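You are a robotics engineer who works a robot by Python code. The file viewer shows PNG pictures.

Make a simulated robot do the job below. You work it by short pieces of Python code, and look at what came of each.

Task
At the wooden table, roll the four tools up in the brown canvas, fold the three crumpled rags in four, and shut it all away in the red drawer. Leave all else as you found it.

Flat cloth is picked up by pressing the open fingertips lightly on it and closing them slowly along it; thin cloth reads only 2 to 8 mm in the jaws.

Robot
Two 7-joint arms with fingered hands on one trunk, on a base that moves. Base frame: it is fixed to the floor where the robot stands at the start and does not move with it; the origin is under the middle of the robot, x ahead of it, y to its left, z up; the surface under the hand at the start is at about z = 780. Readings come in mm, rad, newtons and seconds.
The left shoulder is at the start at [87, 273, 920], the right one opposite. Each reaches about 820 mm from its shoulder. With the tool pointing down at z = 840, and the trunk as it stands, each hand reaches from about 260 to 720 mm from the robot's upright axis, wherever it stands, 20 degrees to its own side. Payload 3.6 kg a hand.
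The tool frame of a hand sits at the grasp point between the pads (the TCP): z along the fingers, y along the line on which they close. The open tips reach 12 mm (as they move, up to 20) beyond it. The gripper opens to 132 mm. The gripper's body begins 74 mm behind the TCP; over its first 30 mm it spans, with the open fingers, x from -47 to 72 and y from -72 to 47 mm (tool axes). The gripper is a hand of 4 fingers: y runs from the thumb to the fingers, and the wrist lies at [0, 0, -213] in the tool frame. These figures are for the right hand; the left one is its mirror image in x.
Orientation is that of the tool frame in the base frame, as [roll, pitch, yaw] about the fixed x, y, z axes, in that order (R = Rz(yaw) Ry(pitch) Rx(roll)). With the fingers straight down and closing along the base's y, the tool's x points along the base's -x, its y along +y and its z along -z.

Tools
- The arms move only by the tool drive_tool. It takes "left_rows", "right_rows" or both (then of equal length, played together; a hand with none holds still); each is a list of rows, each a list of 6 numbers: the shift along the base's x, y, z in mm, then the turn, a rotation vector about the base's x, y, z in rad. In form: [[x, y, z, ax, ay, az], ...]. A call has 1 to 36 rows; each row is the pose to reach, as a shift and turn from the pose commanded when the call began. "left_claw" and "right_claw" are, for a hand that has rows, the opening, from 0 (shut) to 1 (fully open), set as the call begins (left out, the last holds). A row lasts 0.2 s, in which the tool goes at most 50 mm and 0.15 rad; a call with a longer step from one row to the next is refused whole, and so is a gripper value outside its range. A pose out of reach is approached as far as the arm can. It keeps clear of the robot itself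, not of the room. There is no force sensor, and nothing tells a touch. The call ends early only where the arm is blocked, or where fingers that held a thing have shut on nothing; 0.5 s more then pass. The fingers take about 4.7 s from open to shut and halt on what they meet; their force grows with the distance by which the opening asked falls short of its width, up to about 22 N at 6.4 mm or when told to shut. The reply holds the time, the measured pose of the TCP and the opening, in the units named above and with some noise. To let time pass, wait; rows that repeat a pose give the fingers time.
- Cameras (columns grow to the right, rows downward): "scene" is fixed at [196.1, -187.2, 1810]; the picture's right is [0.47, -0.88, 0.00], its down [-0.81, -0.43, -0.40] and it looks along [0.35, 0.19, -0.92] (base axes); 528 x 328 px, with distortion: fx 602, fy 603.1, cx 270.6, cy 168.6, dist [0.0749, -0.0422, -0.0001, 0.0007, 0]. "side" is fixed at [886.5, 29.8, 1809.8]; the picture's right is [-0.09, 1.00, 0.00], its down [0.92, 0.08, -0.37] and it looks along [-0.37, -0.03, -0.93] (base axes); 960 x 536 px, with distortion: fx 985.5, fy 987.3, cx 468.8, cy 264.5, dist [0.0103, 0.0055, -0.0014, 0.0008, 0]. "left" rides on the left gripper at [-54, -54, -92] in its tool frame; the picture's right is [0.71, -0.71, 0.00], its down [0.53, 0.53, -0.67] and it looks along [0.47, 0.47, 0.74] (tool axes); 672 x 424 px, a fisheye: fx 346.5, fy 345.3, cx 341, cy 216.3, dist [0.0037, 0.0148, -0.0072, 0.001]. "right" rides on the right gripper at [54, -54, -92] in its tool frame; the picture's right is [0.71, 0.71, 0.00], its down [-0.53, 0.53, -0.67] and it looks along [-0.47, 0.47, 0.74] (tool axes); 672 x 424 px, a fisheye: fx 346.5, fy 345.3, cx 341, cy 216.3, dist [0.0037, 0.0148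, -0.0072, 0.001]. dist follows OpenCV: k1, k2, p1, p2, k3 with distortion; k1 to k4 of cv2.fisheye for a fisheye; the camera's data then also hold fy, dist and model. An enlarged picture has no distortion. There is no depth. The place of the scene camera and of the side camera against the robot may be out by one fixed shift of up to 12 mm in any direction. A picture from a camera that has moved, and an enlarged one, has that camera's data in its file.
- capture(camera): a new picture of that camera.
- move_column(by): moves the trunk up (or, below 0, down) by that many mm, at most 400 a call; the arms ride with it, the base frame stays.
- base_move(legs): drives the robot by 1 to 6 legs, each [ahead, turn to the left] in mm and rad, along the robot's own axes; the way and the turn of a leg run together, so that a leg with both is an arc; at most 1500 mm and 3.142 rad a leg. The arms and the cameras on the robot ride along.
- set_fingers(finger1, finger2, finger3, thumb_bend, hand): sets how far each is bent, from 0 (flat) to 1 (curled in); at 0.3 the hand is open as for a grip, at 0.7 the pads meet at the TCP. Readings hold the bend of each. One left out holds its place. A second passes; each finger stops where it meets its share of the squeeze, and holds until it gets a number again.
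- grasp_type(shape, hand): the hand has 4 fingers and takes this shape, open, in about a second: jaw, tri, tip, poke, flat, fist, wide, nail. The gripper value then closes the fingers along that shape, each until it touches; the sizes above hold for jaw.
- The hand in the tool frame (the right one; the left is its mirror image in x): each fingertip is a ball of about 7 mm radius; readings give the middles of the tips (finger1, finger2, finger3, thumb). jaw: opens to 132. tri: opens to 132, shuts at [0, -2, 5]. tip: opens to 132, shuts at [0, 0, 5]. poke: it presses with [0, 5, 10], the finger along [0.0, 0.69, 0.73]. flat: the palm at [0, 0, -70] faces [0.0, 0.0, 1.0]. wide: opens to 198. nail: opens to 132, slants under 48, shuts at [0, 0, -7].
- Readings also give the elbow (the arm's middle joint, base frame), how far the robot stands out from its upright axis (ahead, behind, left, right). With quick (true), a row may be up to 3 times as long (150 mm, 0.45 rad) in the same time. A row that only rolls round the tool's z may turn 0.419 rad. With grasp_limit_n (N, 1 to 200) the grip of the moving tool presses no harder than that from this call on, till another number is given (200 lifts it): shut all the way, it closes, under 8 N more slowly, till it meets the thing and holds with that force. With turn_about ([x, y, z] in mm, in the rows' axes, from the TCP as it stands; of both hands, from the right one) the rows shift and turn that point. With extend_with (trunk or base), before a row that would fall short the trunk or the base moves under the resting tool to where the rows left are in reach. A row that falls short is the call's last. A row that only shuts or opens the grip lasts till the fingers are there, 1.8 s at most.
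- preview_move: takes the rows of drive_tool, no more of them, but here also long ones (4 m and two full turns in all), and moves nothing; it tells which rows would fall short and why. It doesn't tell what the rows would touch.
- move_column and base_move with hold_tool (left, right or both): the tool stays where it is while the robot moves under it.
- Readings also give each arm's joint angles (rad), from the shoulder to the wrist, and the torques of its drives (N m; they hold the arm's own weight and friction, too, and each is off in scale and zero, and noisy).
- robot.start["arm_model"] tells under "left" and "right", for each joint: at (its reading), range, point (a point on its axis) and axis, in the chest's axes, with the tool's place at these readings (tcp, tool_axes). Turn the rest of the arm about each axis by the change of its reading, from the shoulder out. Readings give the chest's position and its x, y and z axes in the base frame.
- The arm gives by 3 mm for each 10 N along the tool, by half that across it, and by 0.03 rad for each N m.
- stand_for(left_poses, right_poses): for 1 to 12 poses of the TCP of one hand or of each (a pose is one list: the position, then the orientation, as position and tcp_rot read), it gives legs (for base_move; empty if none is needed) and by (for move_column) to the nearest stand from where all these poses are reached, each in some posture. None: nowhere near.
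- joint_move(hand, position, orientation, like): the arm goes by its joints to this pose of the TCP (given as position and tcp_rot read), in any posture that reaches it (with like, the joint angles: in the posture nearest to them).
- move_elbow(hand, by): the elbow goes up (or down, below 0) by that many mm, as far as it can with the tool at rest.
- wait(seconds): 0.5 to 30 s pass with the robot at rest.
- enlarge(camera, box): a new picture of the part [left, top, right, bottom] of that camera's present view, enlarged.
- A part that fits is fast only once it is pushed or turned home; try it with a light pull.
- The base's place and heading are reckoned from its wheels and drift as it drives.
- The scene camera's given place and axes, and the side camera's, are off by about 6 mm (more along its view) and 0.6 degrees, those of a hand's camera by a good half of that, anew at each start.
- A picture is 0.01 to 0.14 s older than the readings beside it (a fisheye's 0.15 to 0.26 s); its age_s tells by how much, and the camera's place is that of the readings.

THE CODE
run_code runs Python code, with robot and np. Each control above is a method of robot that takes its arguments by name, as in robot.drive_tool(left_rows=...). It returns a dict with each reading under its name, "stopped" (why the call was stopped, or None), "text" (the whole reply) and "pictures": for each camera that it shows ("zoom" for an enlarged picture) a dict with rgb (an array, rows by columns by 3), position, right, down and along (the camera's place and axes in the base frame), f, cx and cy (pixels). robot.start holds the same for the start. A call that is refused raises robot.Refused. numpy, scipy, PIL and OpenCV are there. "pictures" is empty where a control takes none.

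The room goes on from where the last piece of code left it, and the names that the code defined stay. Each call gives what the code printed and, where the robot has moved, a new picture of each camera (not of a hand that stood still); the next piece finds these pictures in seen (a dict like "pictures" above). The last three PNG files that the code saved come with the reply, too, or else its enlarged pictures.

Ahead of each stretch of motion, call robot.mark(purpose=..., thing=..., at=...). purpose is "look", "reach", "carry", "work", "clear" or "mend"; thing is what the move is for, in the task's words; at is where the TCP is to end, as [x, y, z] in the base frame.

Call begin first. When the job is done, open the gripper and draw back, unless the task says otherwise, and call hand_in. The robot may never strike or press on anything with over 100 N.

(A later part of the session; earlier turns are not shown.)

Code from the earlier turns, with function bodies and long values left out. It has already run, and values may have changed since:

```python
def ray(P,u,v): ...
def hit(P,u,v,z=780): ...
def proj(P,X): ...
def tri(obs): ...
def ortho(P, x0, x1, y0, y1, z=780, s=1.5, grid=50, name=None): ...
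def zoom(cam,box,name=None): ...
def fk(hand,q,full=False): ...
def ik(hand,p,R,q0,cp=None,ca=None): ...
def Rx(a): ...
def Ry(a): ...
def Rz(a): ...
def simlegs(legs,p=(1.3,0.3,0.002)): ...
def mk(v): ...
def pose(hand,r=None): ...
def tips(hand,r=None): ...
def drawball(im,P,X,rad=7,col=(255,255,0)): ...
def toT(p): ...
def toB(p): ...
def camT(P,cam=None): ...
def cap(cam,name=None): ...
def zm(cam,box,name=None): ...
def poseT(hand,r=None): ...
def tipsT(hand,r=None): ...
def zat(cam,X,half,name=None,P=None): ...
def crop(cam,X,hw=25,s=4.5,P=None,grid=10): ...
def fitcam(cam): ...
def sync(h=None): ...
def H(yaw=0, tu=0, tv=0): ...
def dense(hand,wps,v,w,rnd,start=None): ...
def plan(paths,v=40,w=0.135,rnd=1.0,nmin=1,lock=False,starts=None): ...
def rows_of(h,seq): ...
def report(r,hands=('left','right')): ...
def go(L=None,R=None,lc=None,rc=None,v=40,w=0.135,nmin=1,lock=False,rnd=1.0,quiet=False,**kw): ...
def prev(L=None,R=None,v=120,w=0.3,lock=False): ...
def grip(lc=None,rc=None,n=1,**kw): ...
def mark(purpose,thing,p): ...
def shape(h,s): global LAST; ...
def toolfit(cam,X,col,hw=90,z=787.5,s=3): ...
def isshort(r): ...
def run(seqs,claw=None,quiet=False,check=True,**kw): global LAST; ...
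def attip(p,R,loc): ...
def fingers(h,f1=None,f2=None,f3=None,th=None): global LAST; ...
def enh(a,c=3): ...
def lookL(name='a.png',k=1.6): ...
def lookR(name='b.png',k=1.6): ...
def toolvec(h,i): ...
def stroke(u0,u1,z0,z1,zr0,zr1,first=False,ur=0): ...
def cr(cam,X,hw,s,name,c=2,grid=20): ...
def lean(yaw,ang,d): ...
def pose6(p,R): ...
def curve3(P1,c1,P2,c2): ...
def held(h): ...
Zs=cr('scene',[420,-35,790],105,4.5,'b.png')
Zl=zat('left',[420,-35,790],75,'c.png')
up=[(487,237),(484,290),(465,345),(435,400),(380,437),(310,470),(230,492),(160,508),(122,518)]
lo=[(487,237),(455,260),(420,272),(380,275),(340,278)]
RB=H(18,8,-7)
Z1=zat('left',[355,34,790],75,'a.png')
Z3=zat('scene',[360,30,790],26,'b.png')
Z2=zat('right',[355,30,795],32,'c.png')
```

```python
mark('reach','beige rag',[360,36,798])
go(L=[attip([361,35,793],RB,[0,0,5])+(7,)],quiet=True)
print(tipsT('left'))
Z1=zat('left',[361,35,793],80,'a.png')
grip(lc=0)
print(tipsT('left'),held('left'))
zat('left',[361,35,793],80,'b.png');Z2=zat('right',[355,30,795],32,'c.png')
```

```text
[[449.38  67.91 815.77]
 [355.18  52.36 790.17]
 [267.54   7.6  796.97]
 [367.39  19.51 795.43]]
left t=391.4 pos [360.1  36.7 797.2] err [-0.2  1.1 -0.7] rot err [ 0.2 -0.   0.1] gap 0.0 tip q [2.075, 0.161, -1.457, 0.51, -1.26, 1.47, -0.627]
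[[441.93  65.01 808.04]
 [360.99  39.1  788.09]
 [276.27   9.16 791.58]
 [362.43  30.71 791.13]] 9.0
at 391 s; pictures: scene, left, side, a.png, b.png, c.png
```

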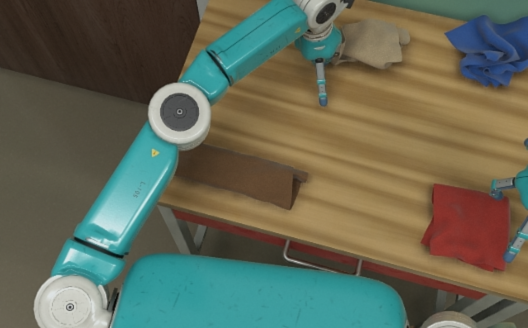

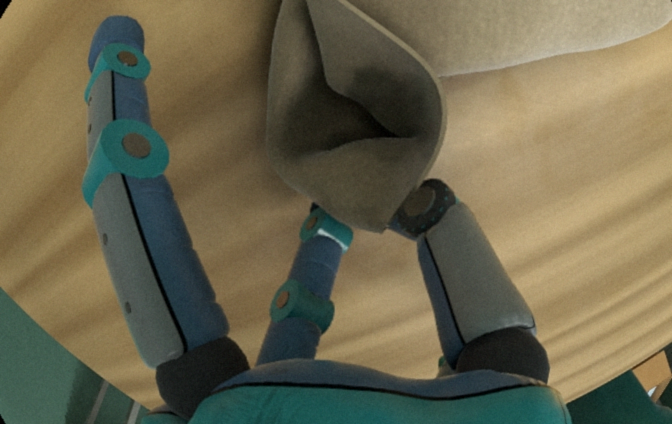

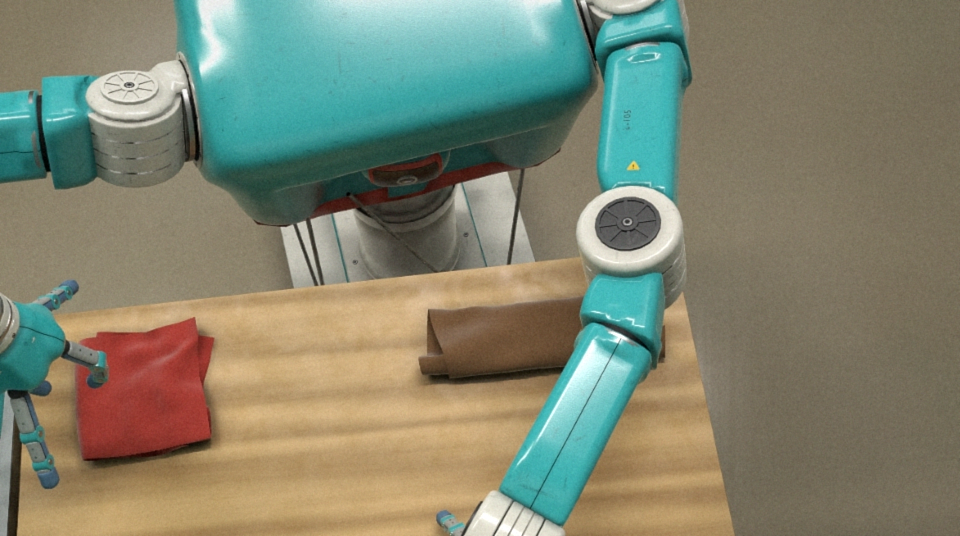

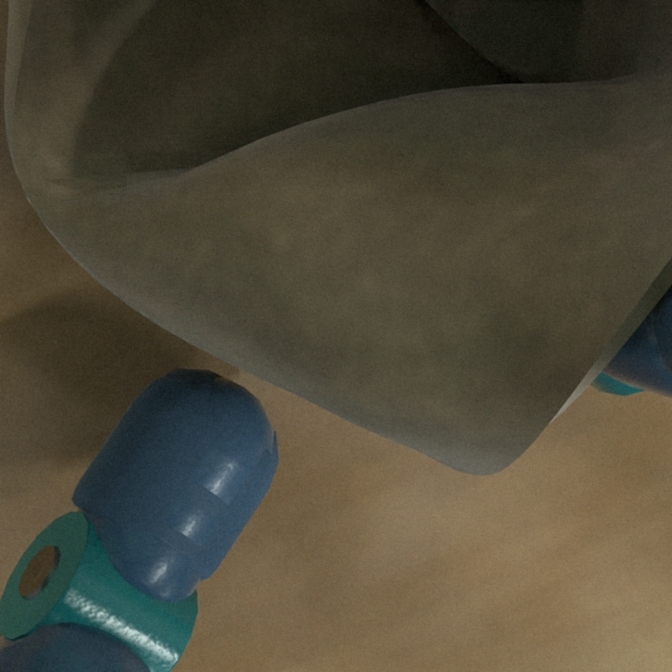

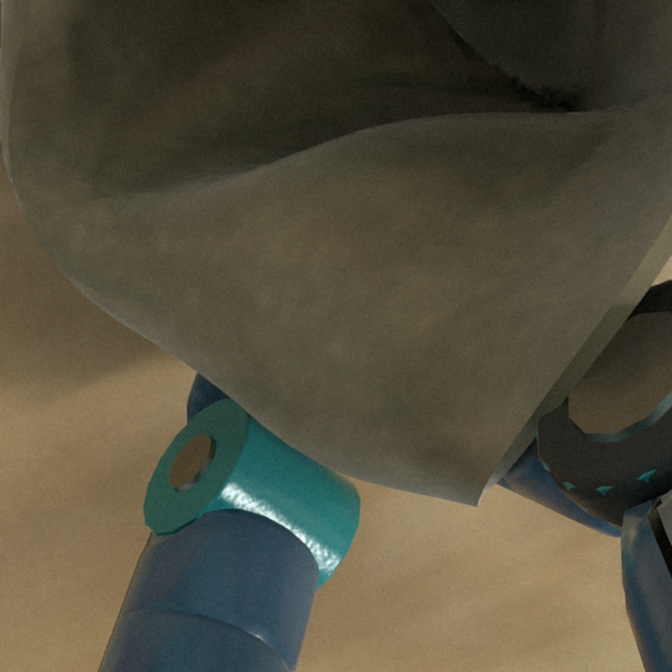

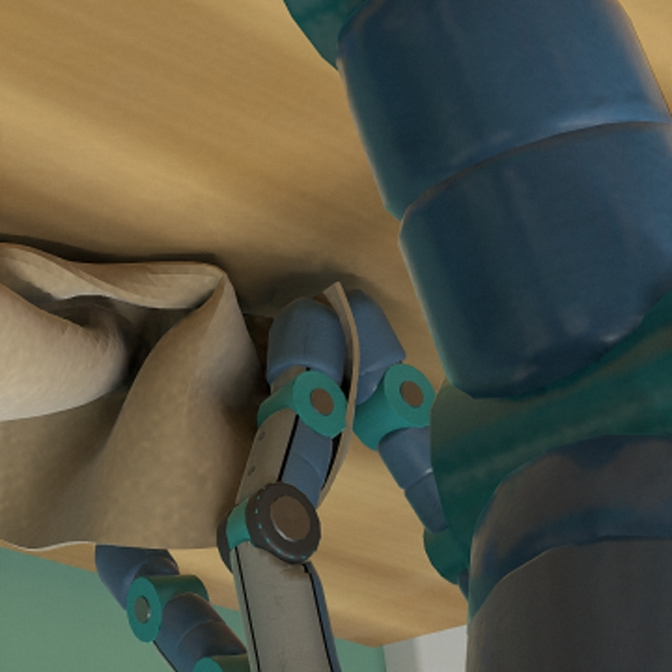

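```python
mark('carry','beige rag',[195,240,830])
go(L=[((352,36,812),RB,12),((245,65,825),H(0,3,-6),25),((205,150,830),H(-25,0,-5),25),((195,240,830),H(-42,0,-5),22)],
   R=[((200,-240,915),H(0,4,6)),((250,-120,915),H(0,4,8))])
print(held('left'))
Z3=cr('scene',[300,110,790],160,3,'a.png');lookR('b.png');lookL('c.png')
```

```text
left t=394.9 pos [194.9 241.6 829.3] err [-0.1  1.6 -0.7] rot err [0.1 0.2 0.1] gap 0.0 tip q [1.894, 1.066, -1.236, 1.733, -1.227, 1.632, -1.339]
right t=394.9 pos [ 249.8 -119.6  914.6] err [-0.2  0.4 -0.4] rot err [-0.3  0.1  0.1] gap 37.2 tip q [2.213, 1.171, -1.45, 1.696, 2.077, -1.573, -0.394]
7.8
at 396 s; pictures: scene, right, left, side, a.png, b.png, c.png
```

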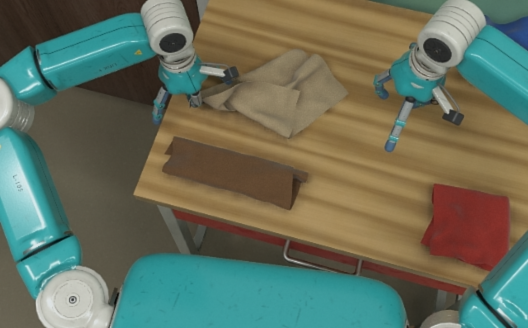

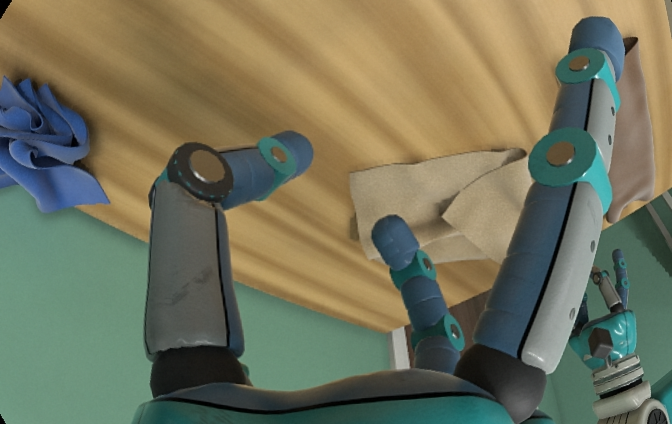

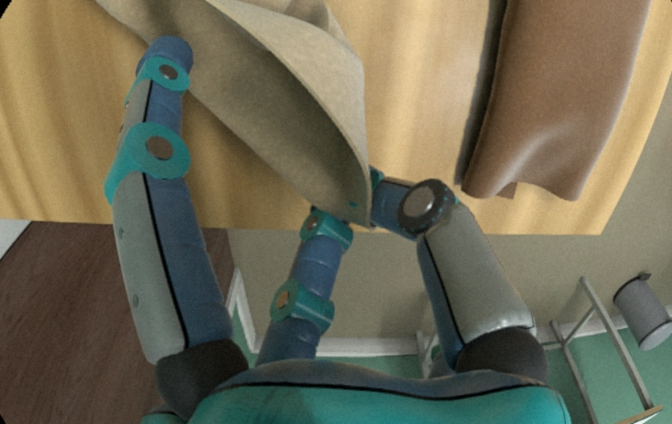

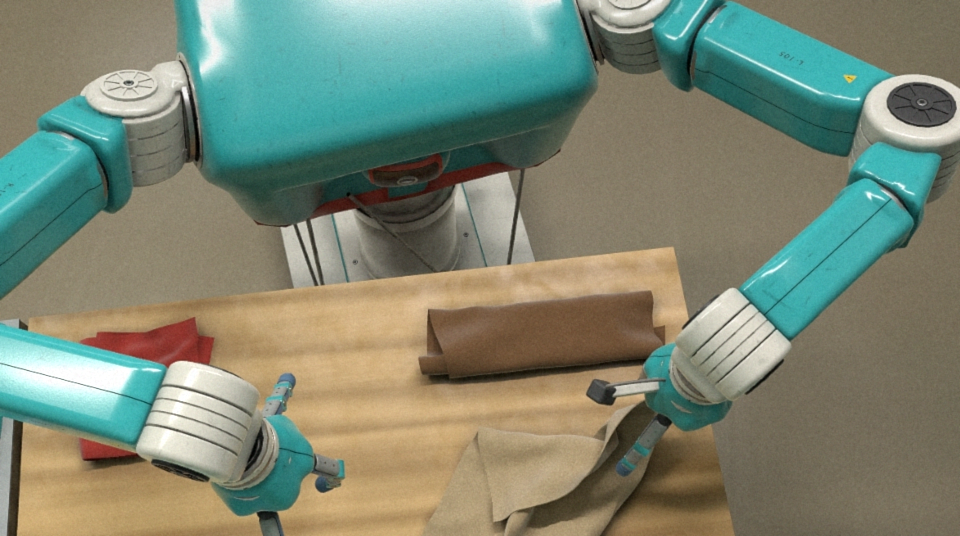

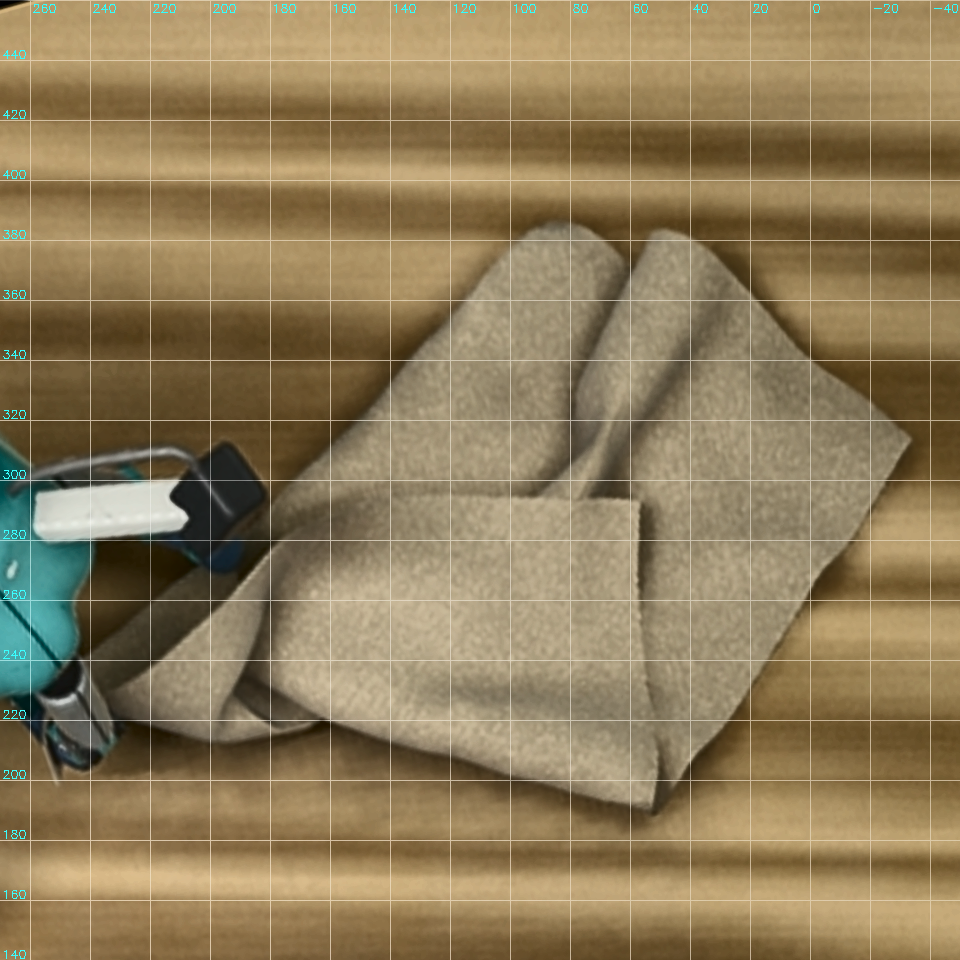

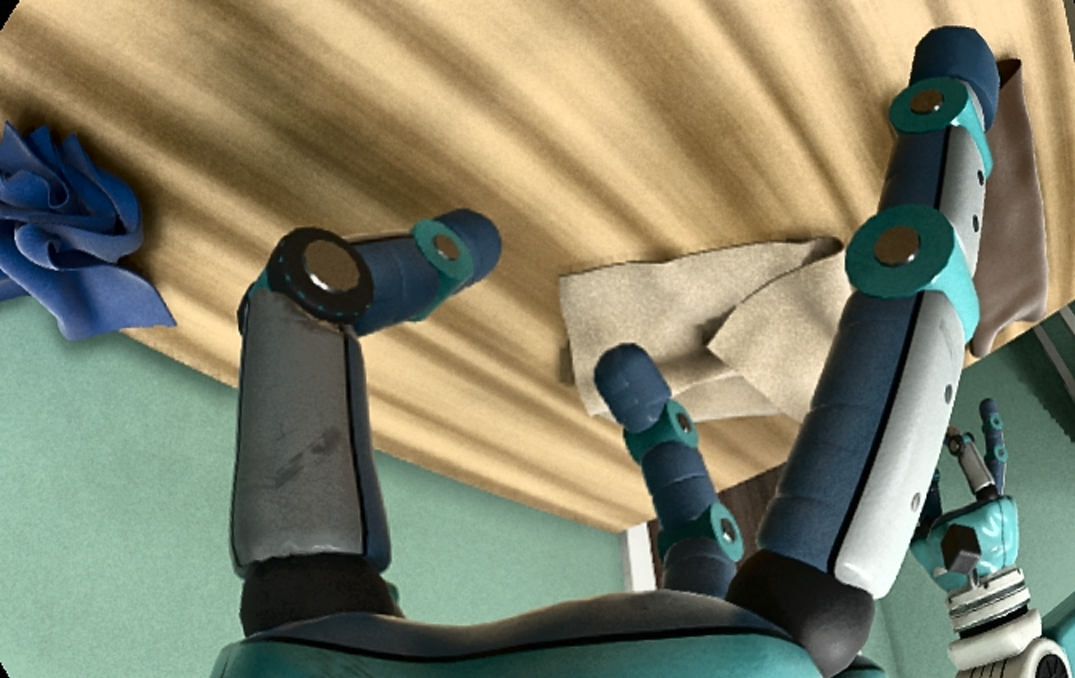

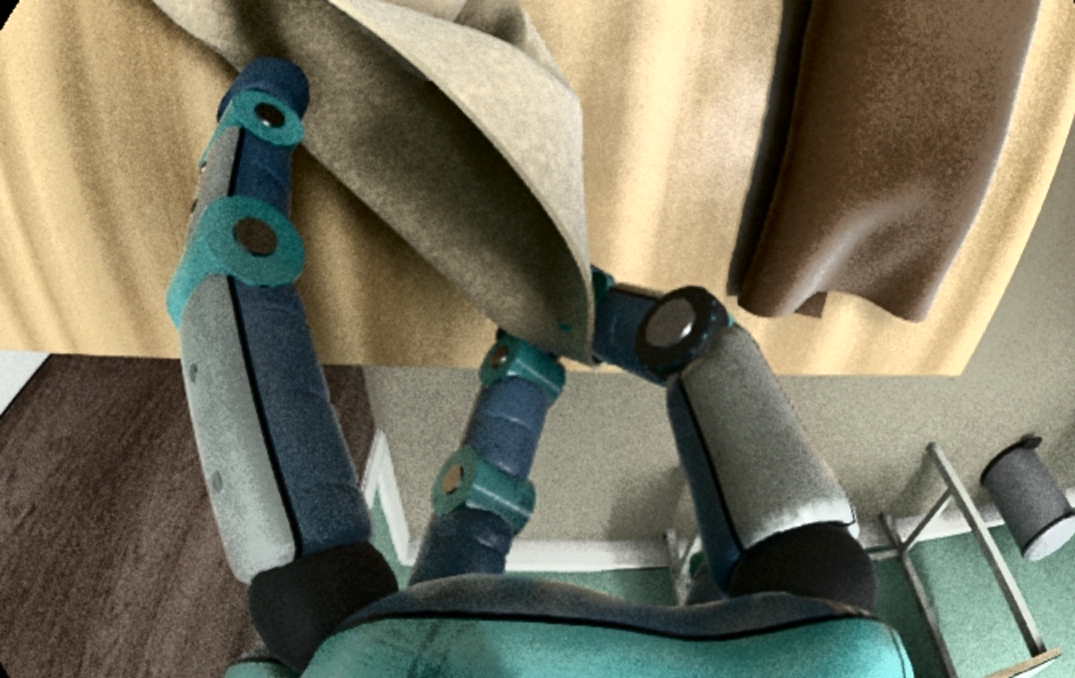

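```python
Z3=zat('scene',[280,70,790],28,'a.png');Z2=zat('right',[280,70,790],42,'b.png');Z4=zat('side',[270,70,790],70,'c.png')
```

```text
at 396 s; pictures: a.png, b.png, c.png
```

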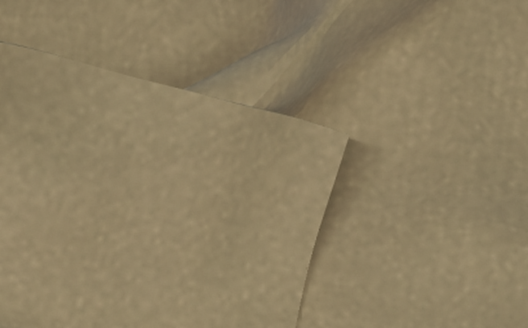

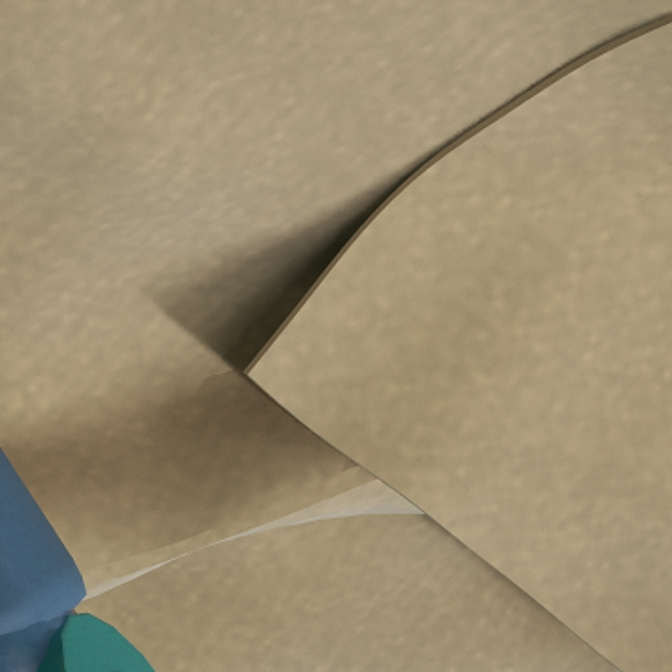

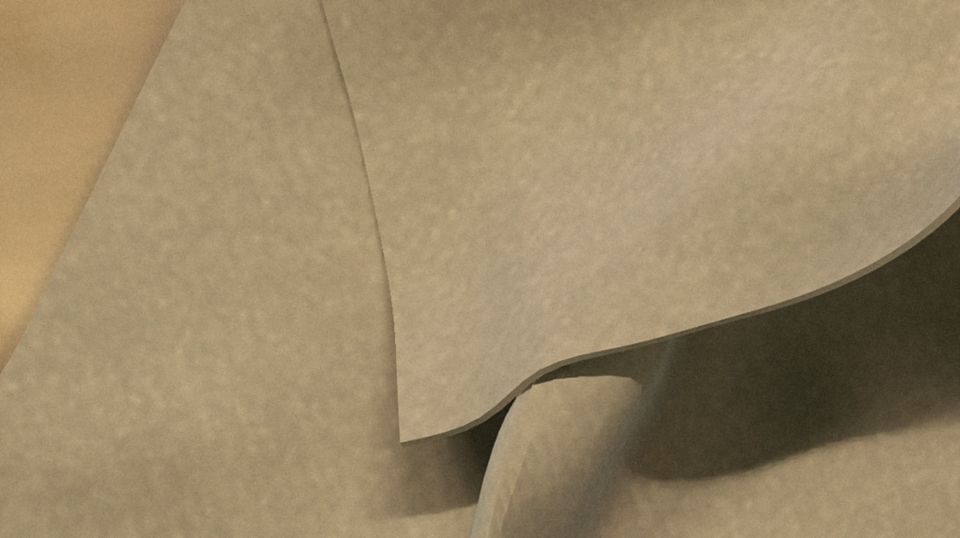

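```python
print('P2',tri([(Z3,349,137),(Z2,246,373)]),tri([(Z3,349,137),(Z4,401,442)]),tri([(Z2,246,373),(Z4,401,442)]))
e1=[(401,442),(450,430),(490,413),(530,380),(570,358),(650,338),(760,308),(850,274),(920,230),(958,197)]
print('e1');curve3(Z3,[(320,126),(290,116),(255,106),(190,89),(100,66),(5,42)],Z4,e1)
e3=[(246,373),(300,305),(360,230),(420,168),(480,125),(560,73),(660,17)]
print('e3');curve3(Z3,[(338,175),(326,210),(314,250),(305,290),(298,325)],Z2,e3)
print('ridge',tri([(Z4,528,388),(Z2,378,480)]))
print('P3',hit(Z2,0,0,781),[cr('scene',[300,20,781],70,6,'a.png',grid=10) is None])
```

```text
P2 (array([285.16,  55.36, 800.38]), [0.2, 0.2]) (array([286.45,  55.61, 798.67]), [0.0, 0.0]) (array([285.92,  55.94, 799.45]), [0.7, 0.7])
e1
(320, 126) [285.97  61.72 800.98] 0.09 [443.17 431.67]
(290, 116) [284.77  67.73 804.06] 0.01 [483.48 415.77]
(255, 106) [281.53  74.36 810.12] 0.01 [527.6  381.98]
(190, 89) [278.7   87.27 815.36] 0.0 [615.95 346.51]
(100, 66) [276.6  105.46 819.34] 0.03 [741.8  312.96]
(5, 42) [272.46 124.01 826.68] 0.08 [870.72 260.98]
e3
(338, 175) [278.59  55.73 796.22] 0.06 [284.02 325.12]
(326, 210) [272.54  56.46 791.99] 0.01 [320.4 279.5]
(314, 250) [265.3   56.9  787.55] 0.07 [364.23 225.63]
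(305, 290) [257.47  56.61 784.62] 0.04 [412.55 175.7 ]
(298, 325) [249.87  56.03 783.71] 0.07 [463.24 137.01]
ridge (array([281.34,  74.76, 809.56]), [1.0, 1.0])
P3 [277.12  -2.33 781.  ] [False]
at 396 s; pictures: a.png
```

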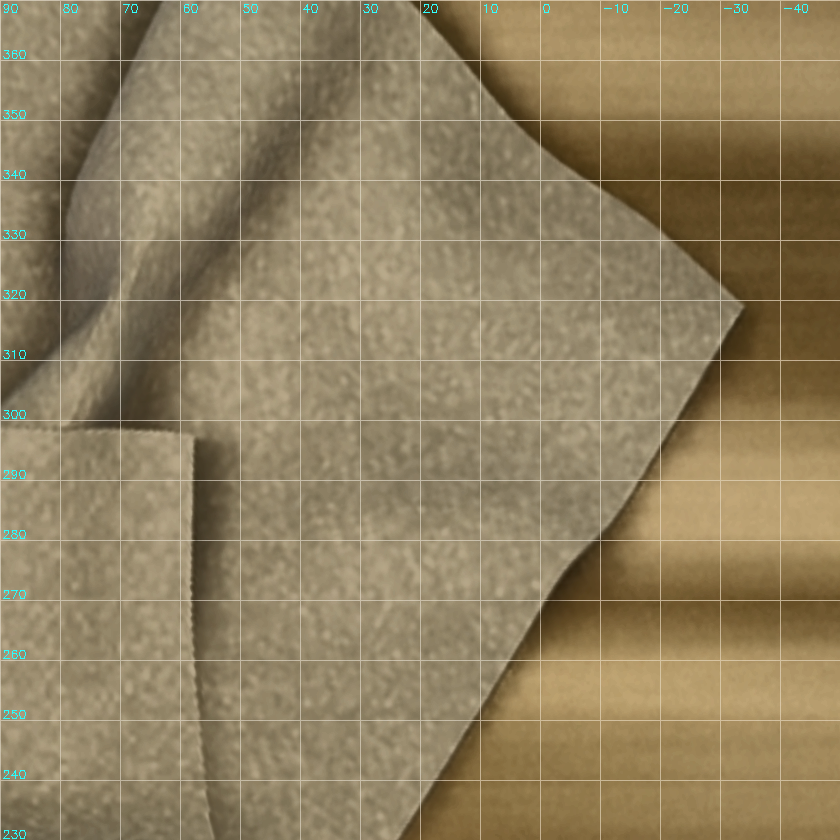

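```python
RC=lean(70,12,(-0.94,0.34))
mark('reach','beige rag',[276,65,801])
go(R=[((275,-10,880),H(40,-4,6)),((280,60,838),RC,22),attip([277,64,812],RC,[0,0,5])+(12,),attip([276,64.5,796.5],RC,[0,0,5])+(6,)],rc=32)
print(tipsT('right'))
Z2=zat('right',[280,62,796],85,'a.png');Z3=zat('scene',[280,65,795],26,'b.png')
```

```text
right t=399.3 pos [276.4  64.4 800.5] err [-0.6  0.3 -0.9] rot err [ 0.   0.  -0.1] gap 31.4 tip q [2.012, 0.445, -1.384, 0.967, 2.019, -1.663, -1.669]
[[245.61 -24.4  808.13]
 [255.49  71.77 800.52]
 [310.37 151.78 806.66]
 [295.25  57.42 791.12]]
at 399 s; pictures: scene, right, side, a.png, b.png
```

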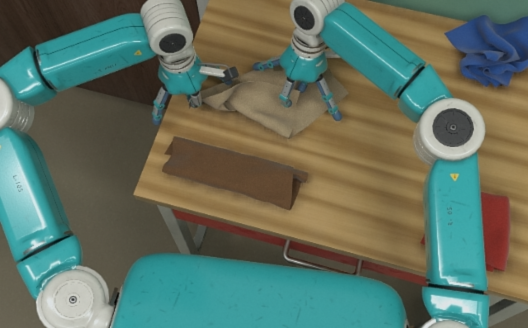

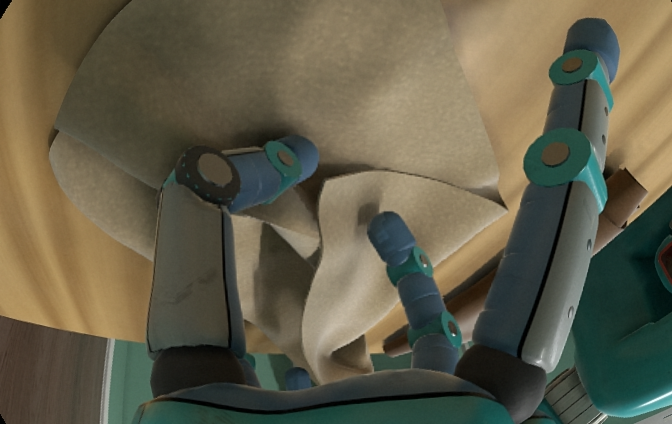

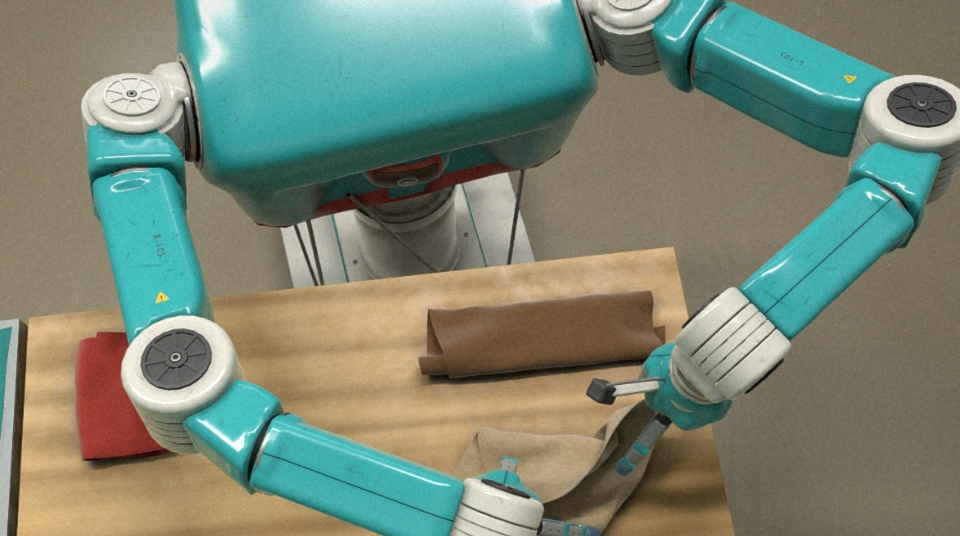

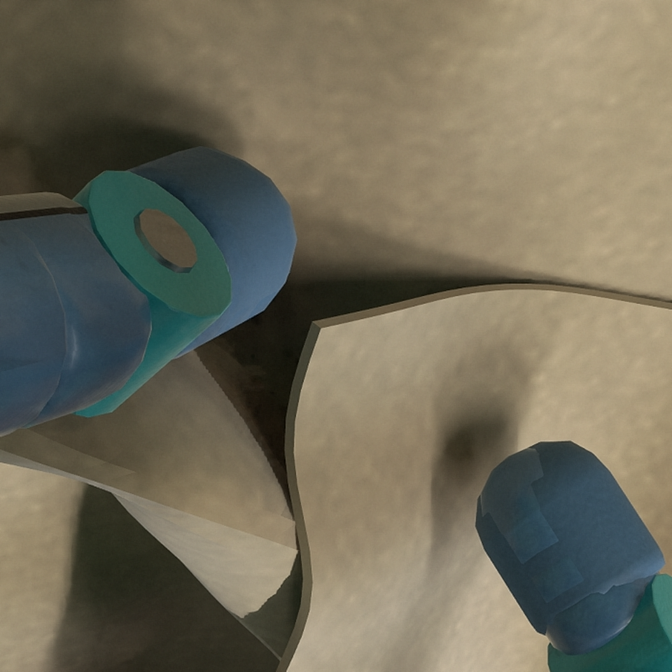

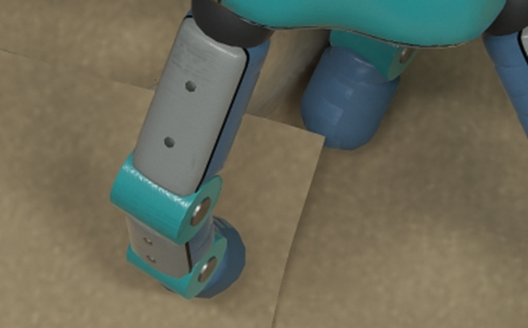

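```python
go(R=[attip([275.5,68,797],RC,[0,0,5])+(4,)],quiet=True)
grip(rc=0)
print(tipsT('right'),held('right'),held('left'))
Z2=zat('right',[277,66,796],85,'a.png');Z3=zat('scene',[280,65,795],26,'b.png')
```

```text
right t=402.0 pos [276.2  67.3 800.9] err [-0.3 -0.3 -1. ] rot err [ 0.   0.  -0.1] gap 0.0 tip q [2.014, 0.433, -1.382, 0.951, 2.019, -1.665, -1.672]
[[246.9  -12.78 802.02]
 [268.9   70.32 792.15]
 [304.46 145.37 799.84]
 [276.88  66.44 795.18]] 9.4 7.8
at 403 s; pictures: scene, right, side, a.png, b.png
```

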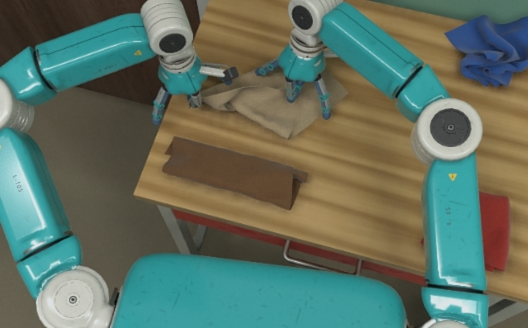

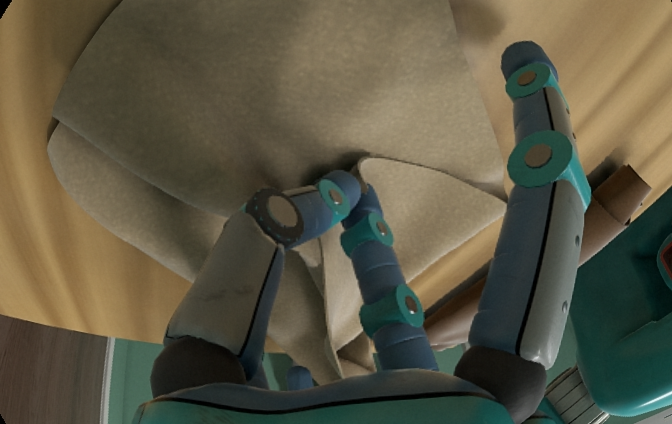

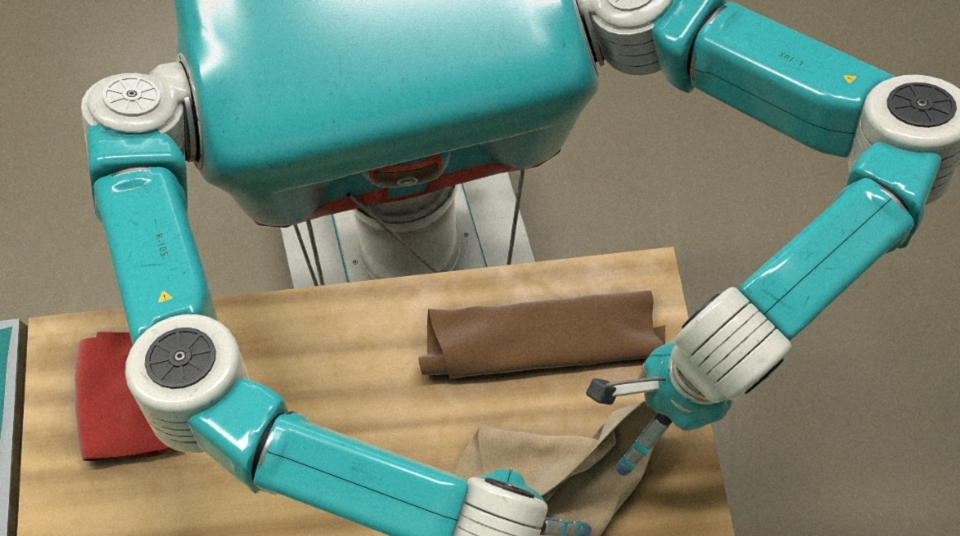

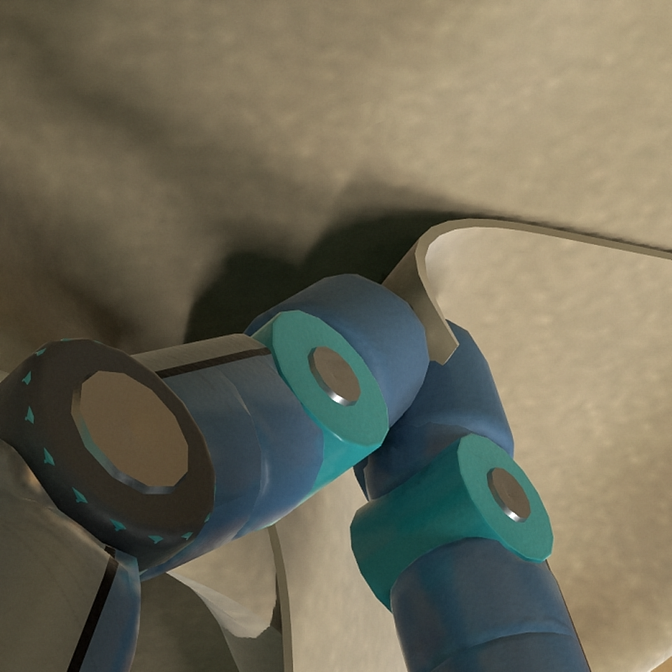

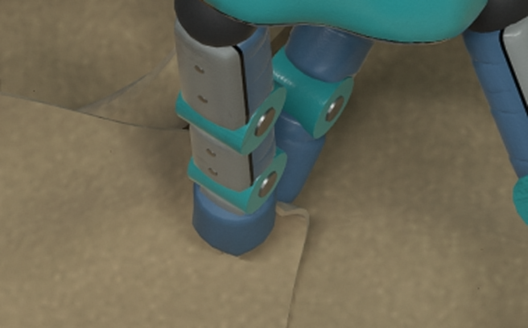

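```python
mark('work','beige rag',[215,200,1065])
RL2=H(-78,0,-4);RR3=H(86,0,4)
go(L=[((198,238,845),H(-44,0,-5),10),((210,215,950),H(-62,0,-4)),((215,200,1065),RL2)],
   R=[((274,63,822),RC,10),((240,12,940),H(78,-5,4)),((215,-16,1065),RR3)],lock=True,v=28)
LAST=robot.wait(seconds=1.5)
print(held('left'),held('right'))
Z3=zat('scene',[215,92,935],115,'a.png');Z4=zat('side',[215,92,935],200,'b.png')
```

```text
left t=406.0 pos [ 215.4  201.4 1064.2] err [ 0.4  1.4 -0.8] rot err [ 0.2 -0.1 -0.1] gap 0.0 tip q [2.505, 0.754, -1.553, 0.904, -0.895, 1.986, -2.283]
right t=406.0 pos [ 214.3  -16.  1063.7] err [-0.7  0.  -1.3] rot err [0.1 0.5 0. ] gap 0.0 tip q [2.505, 0.709, -1.429, 1.014, 2.244, -1.957, -1.916]
7.8 8.9
at 409 s; pictures: scene, right, left, side, a.png, b.png
```

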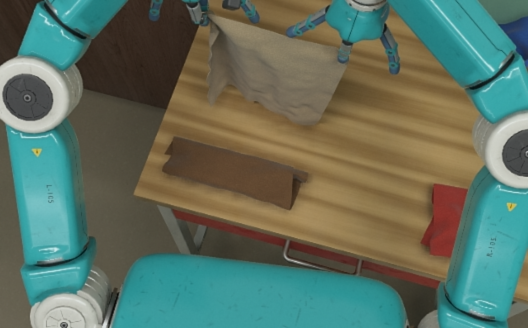

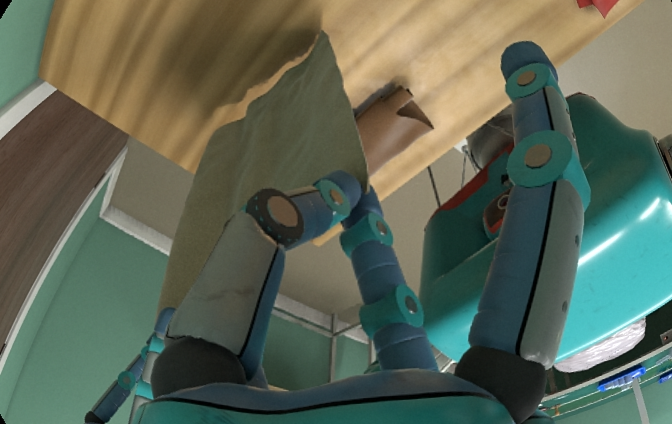

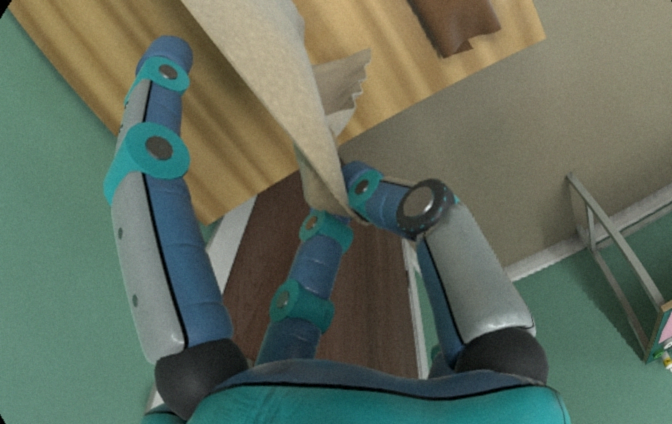

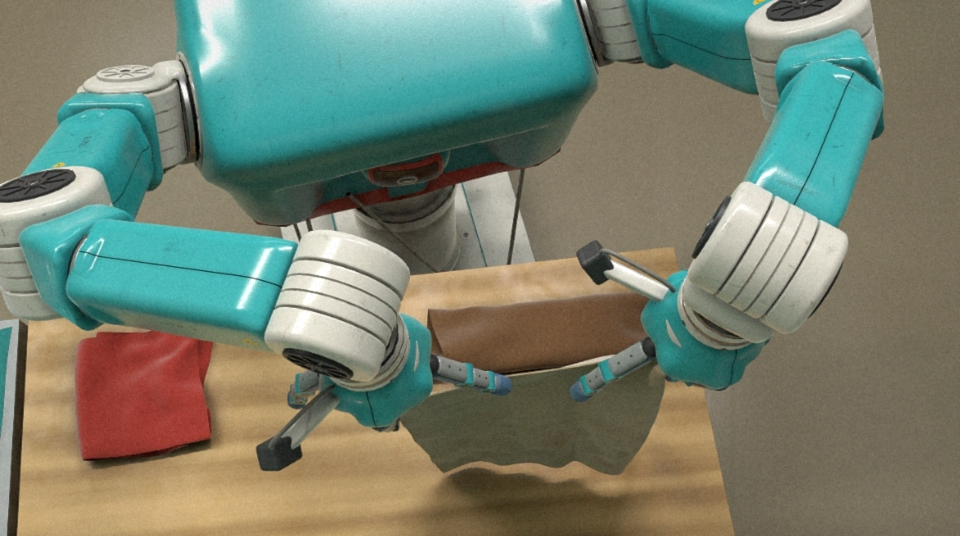

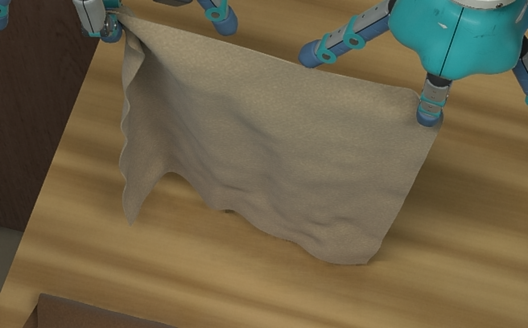

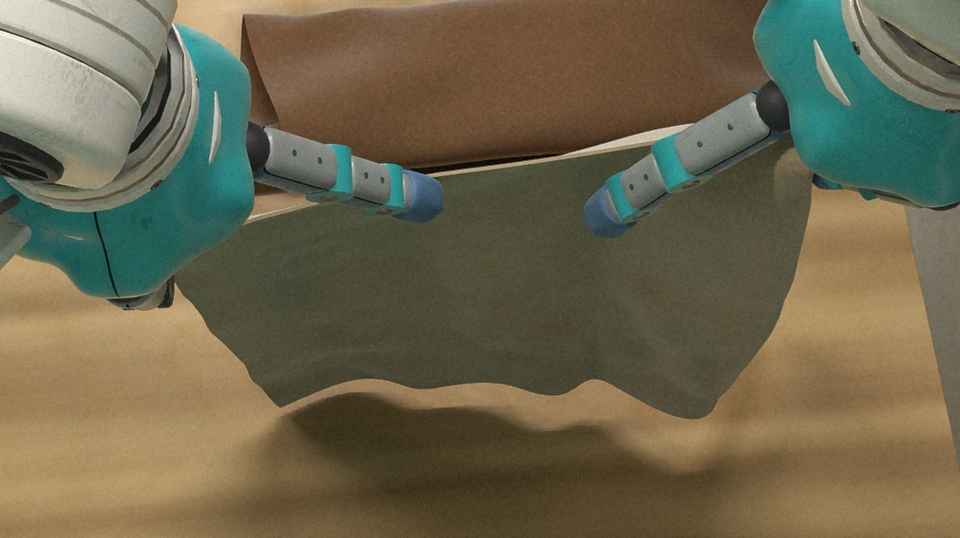

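```python
PL=cap('left');PR=cap('right')
print('right',tri([(Z3,368,264),(Z4,280,407)]),tri([(Z3,368,264),(PR,322,31)]))
print('left',tri([(Z3,132,225),(PL,371,48)]))
print('left fold',tri([(Z3,170,173),(Z4,700,418)]))
zm('left',[250,30,450,250],'a.png');zat('scene',[215,195,1040],35,'b.png');zm('right',[290,140,400,250],'c.png')
```

```text
right (array([231.91,  10.72, 792.45]), [1.0, 1.0]) (array([229.47,  10.14, 797.84]), [0.8, 0.8])
left (array([196.29, 201.61, 826.94]), [4.2, 4.2])
left fold (array([259.22, 184.69, 812.39]), [1.3, 1.3])
at 410 s; pictures: a.png, b.png, c.png
```

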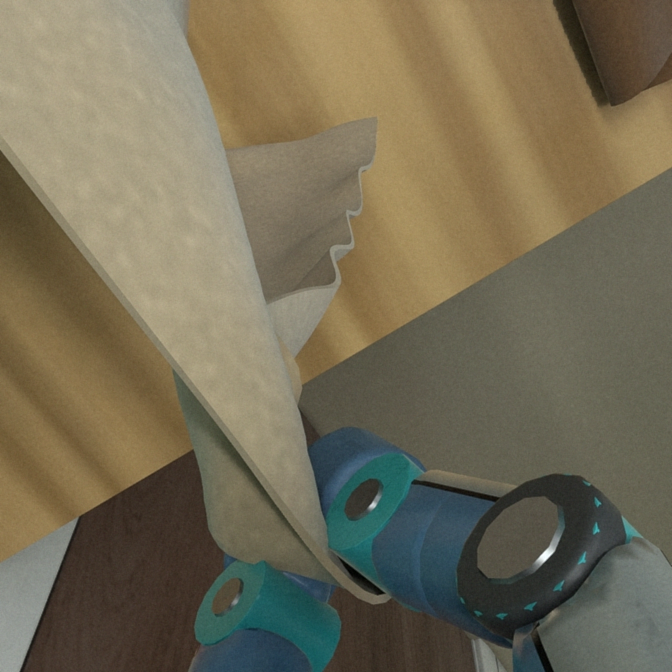

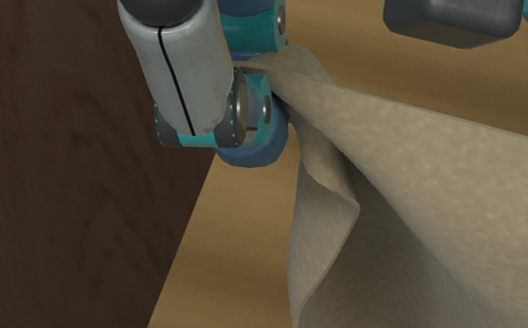

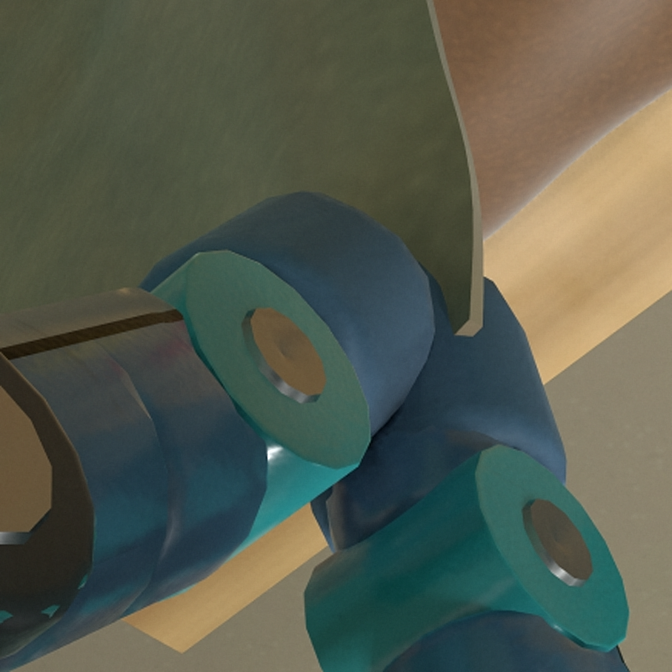

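```python
mark('work','beige rag',[330,200,900])
go(L=[((185,200,1048),RL2,14),((200,200,1020),RL2,14),((330,200,900),RL2,20)],
   R=[((185,-16,1064),RR3,14),((200,-16,1036),RR3,14),((330,-16,916),RR3,20)],lock=True)
print(held('left'),held('right'))
cr('scene',[260,95,781],150,3.3,'a.png');cr('side',[230,95,781],150,3.3,'b.png')
```

```text
left t=414.4 pos [329.8 201.3 899.1] err [-0.2  1.3 -0.9] rot err [ 0.1  0.  -0. ] gap 0.0 tip q [2.204, 0.553, -1.616, 0.686, -1.035, 1.733, -2.477]
right t=414.4 pos [329.6 -15.9 915.7] err [-0.4  0.1 -0.3] rot err [-0.1  0.   0.2] gap 0.0 tip q [2.225, 0.642, -1.513, 0.935, 2.063, -1.719, -2.128]
7.8 8.9
at 415 s; pictures: scene, right, left, side, a.png, b.png
```

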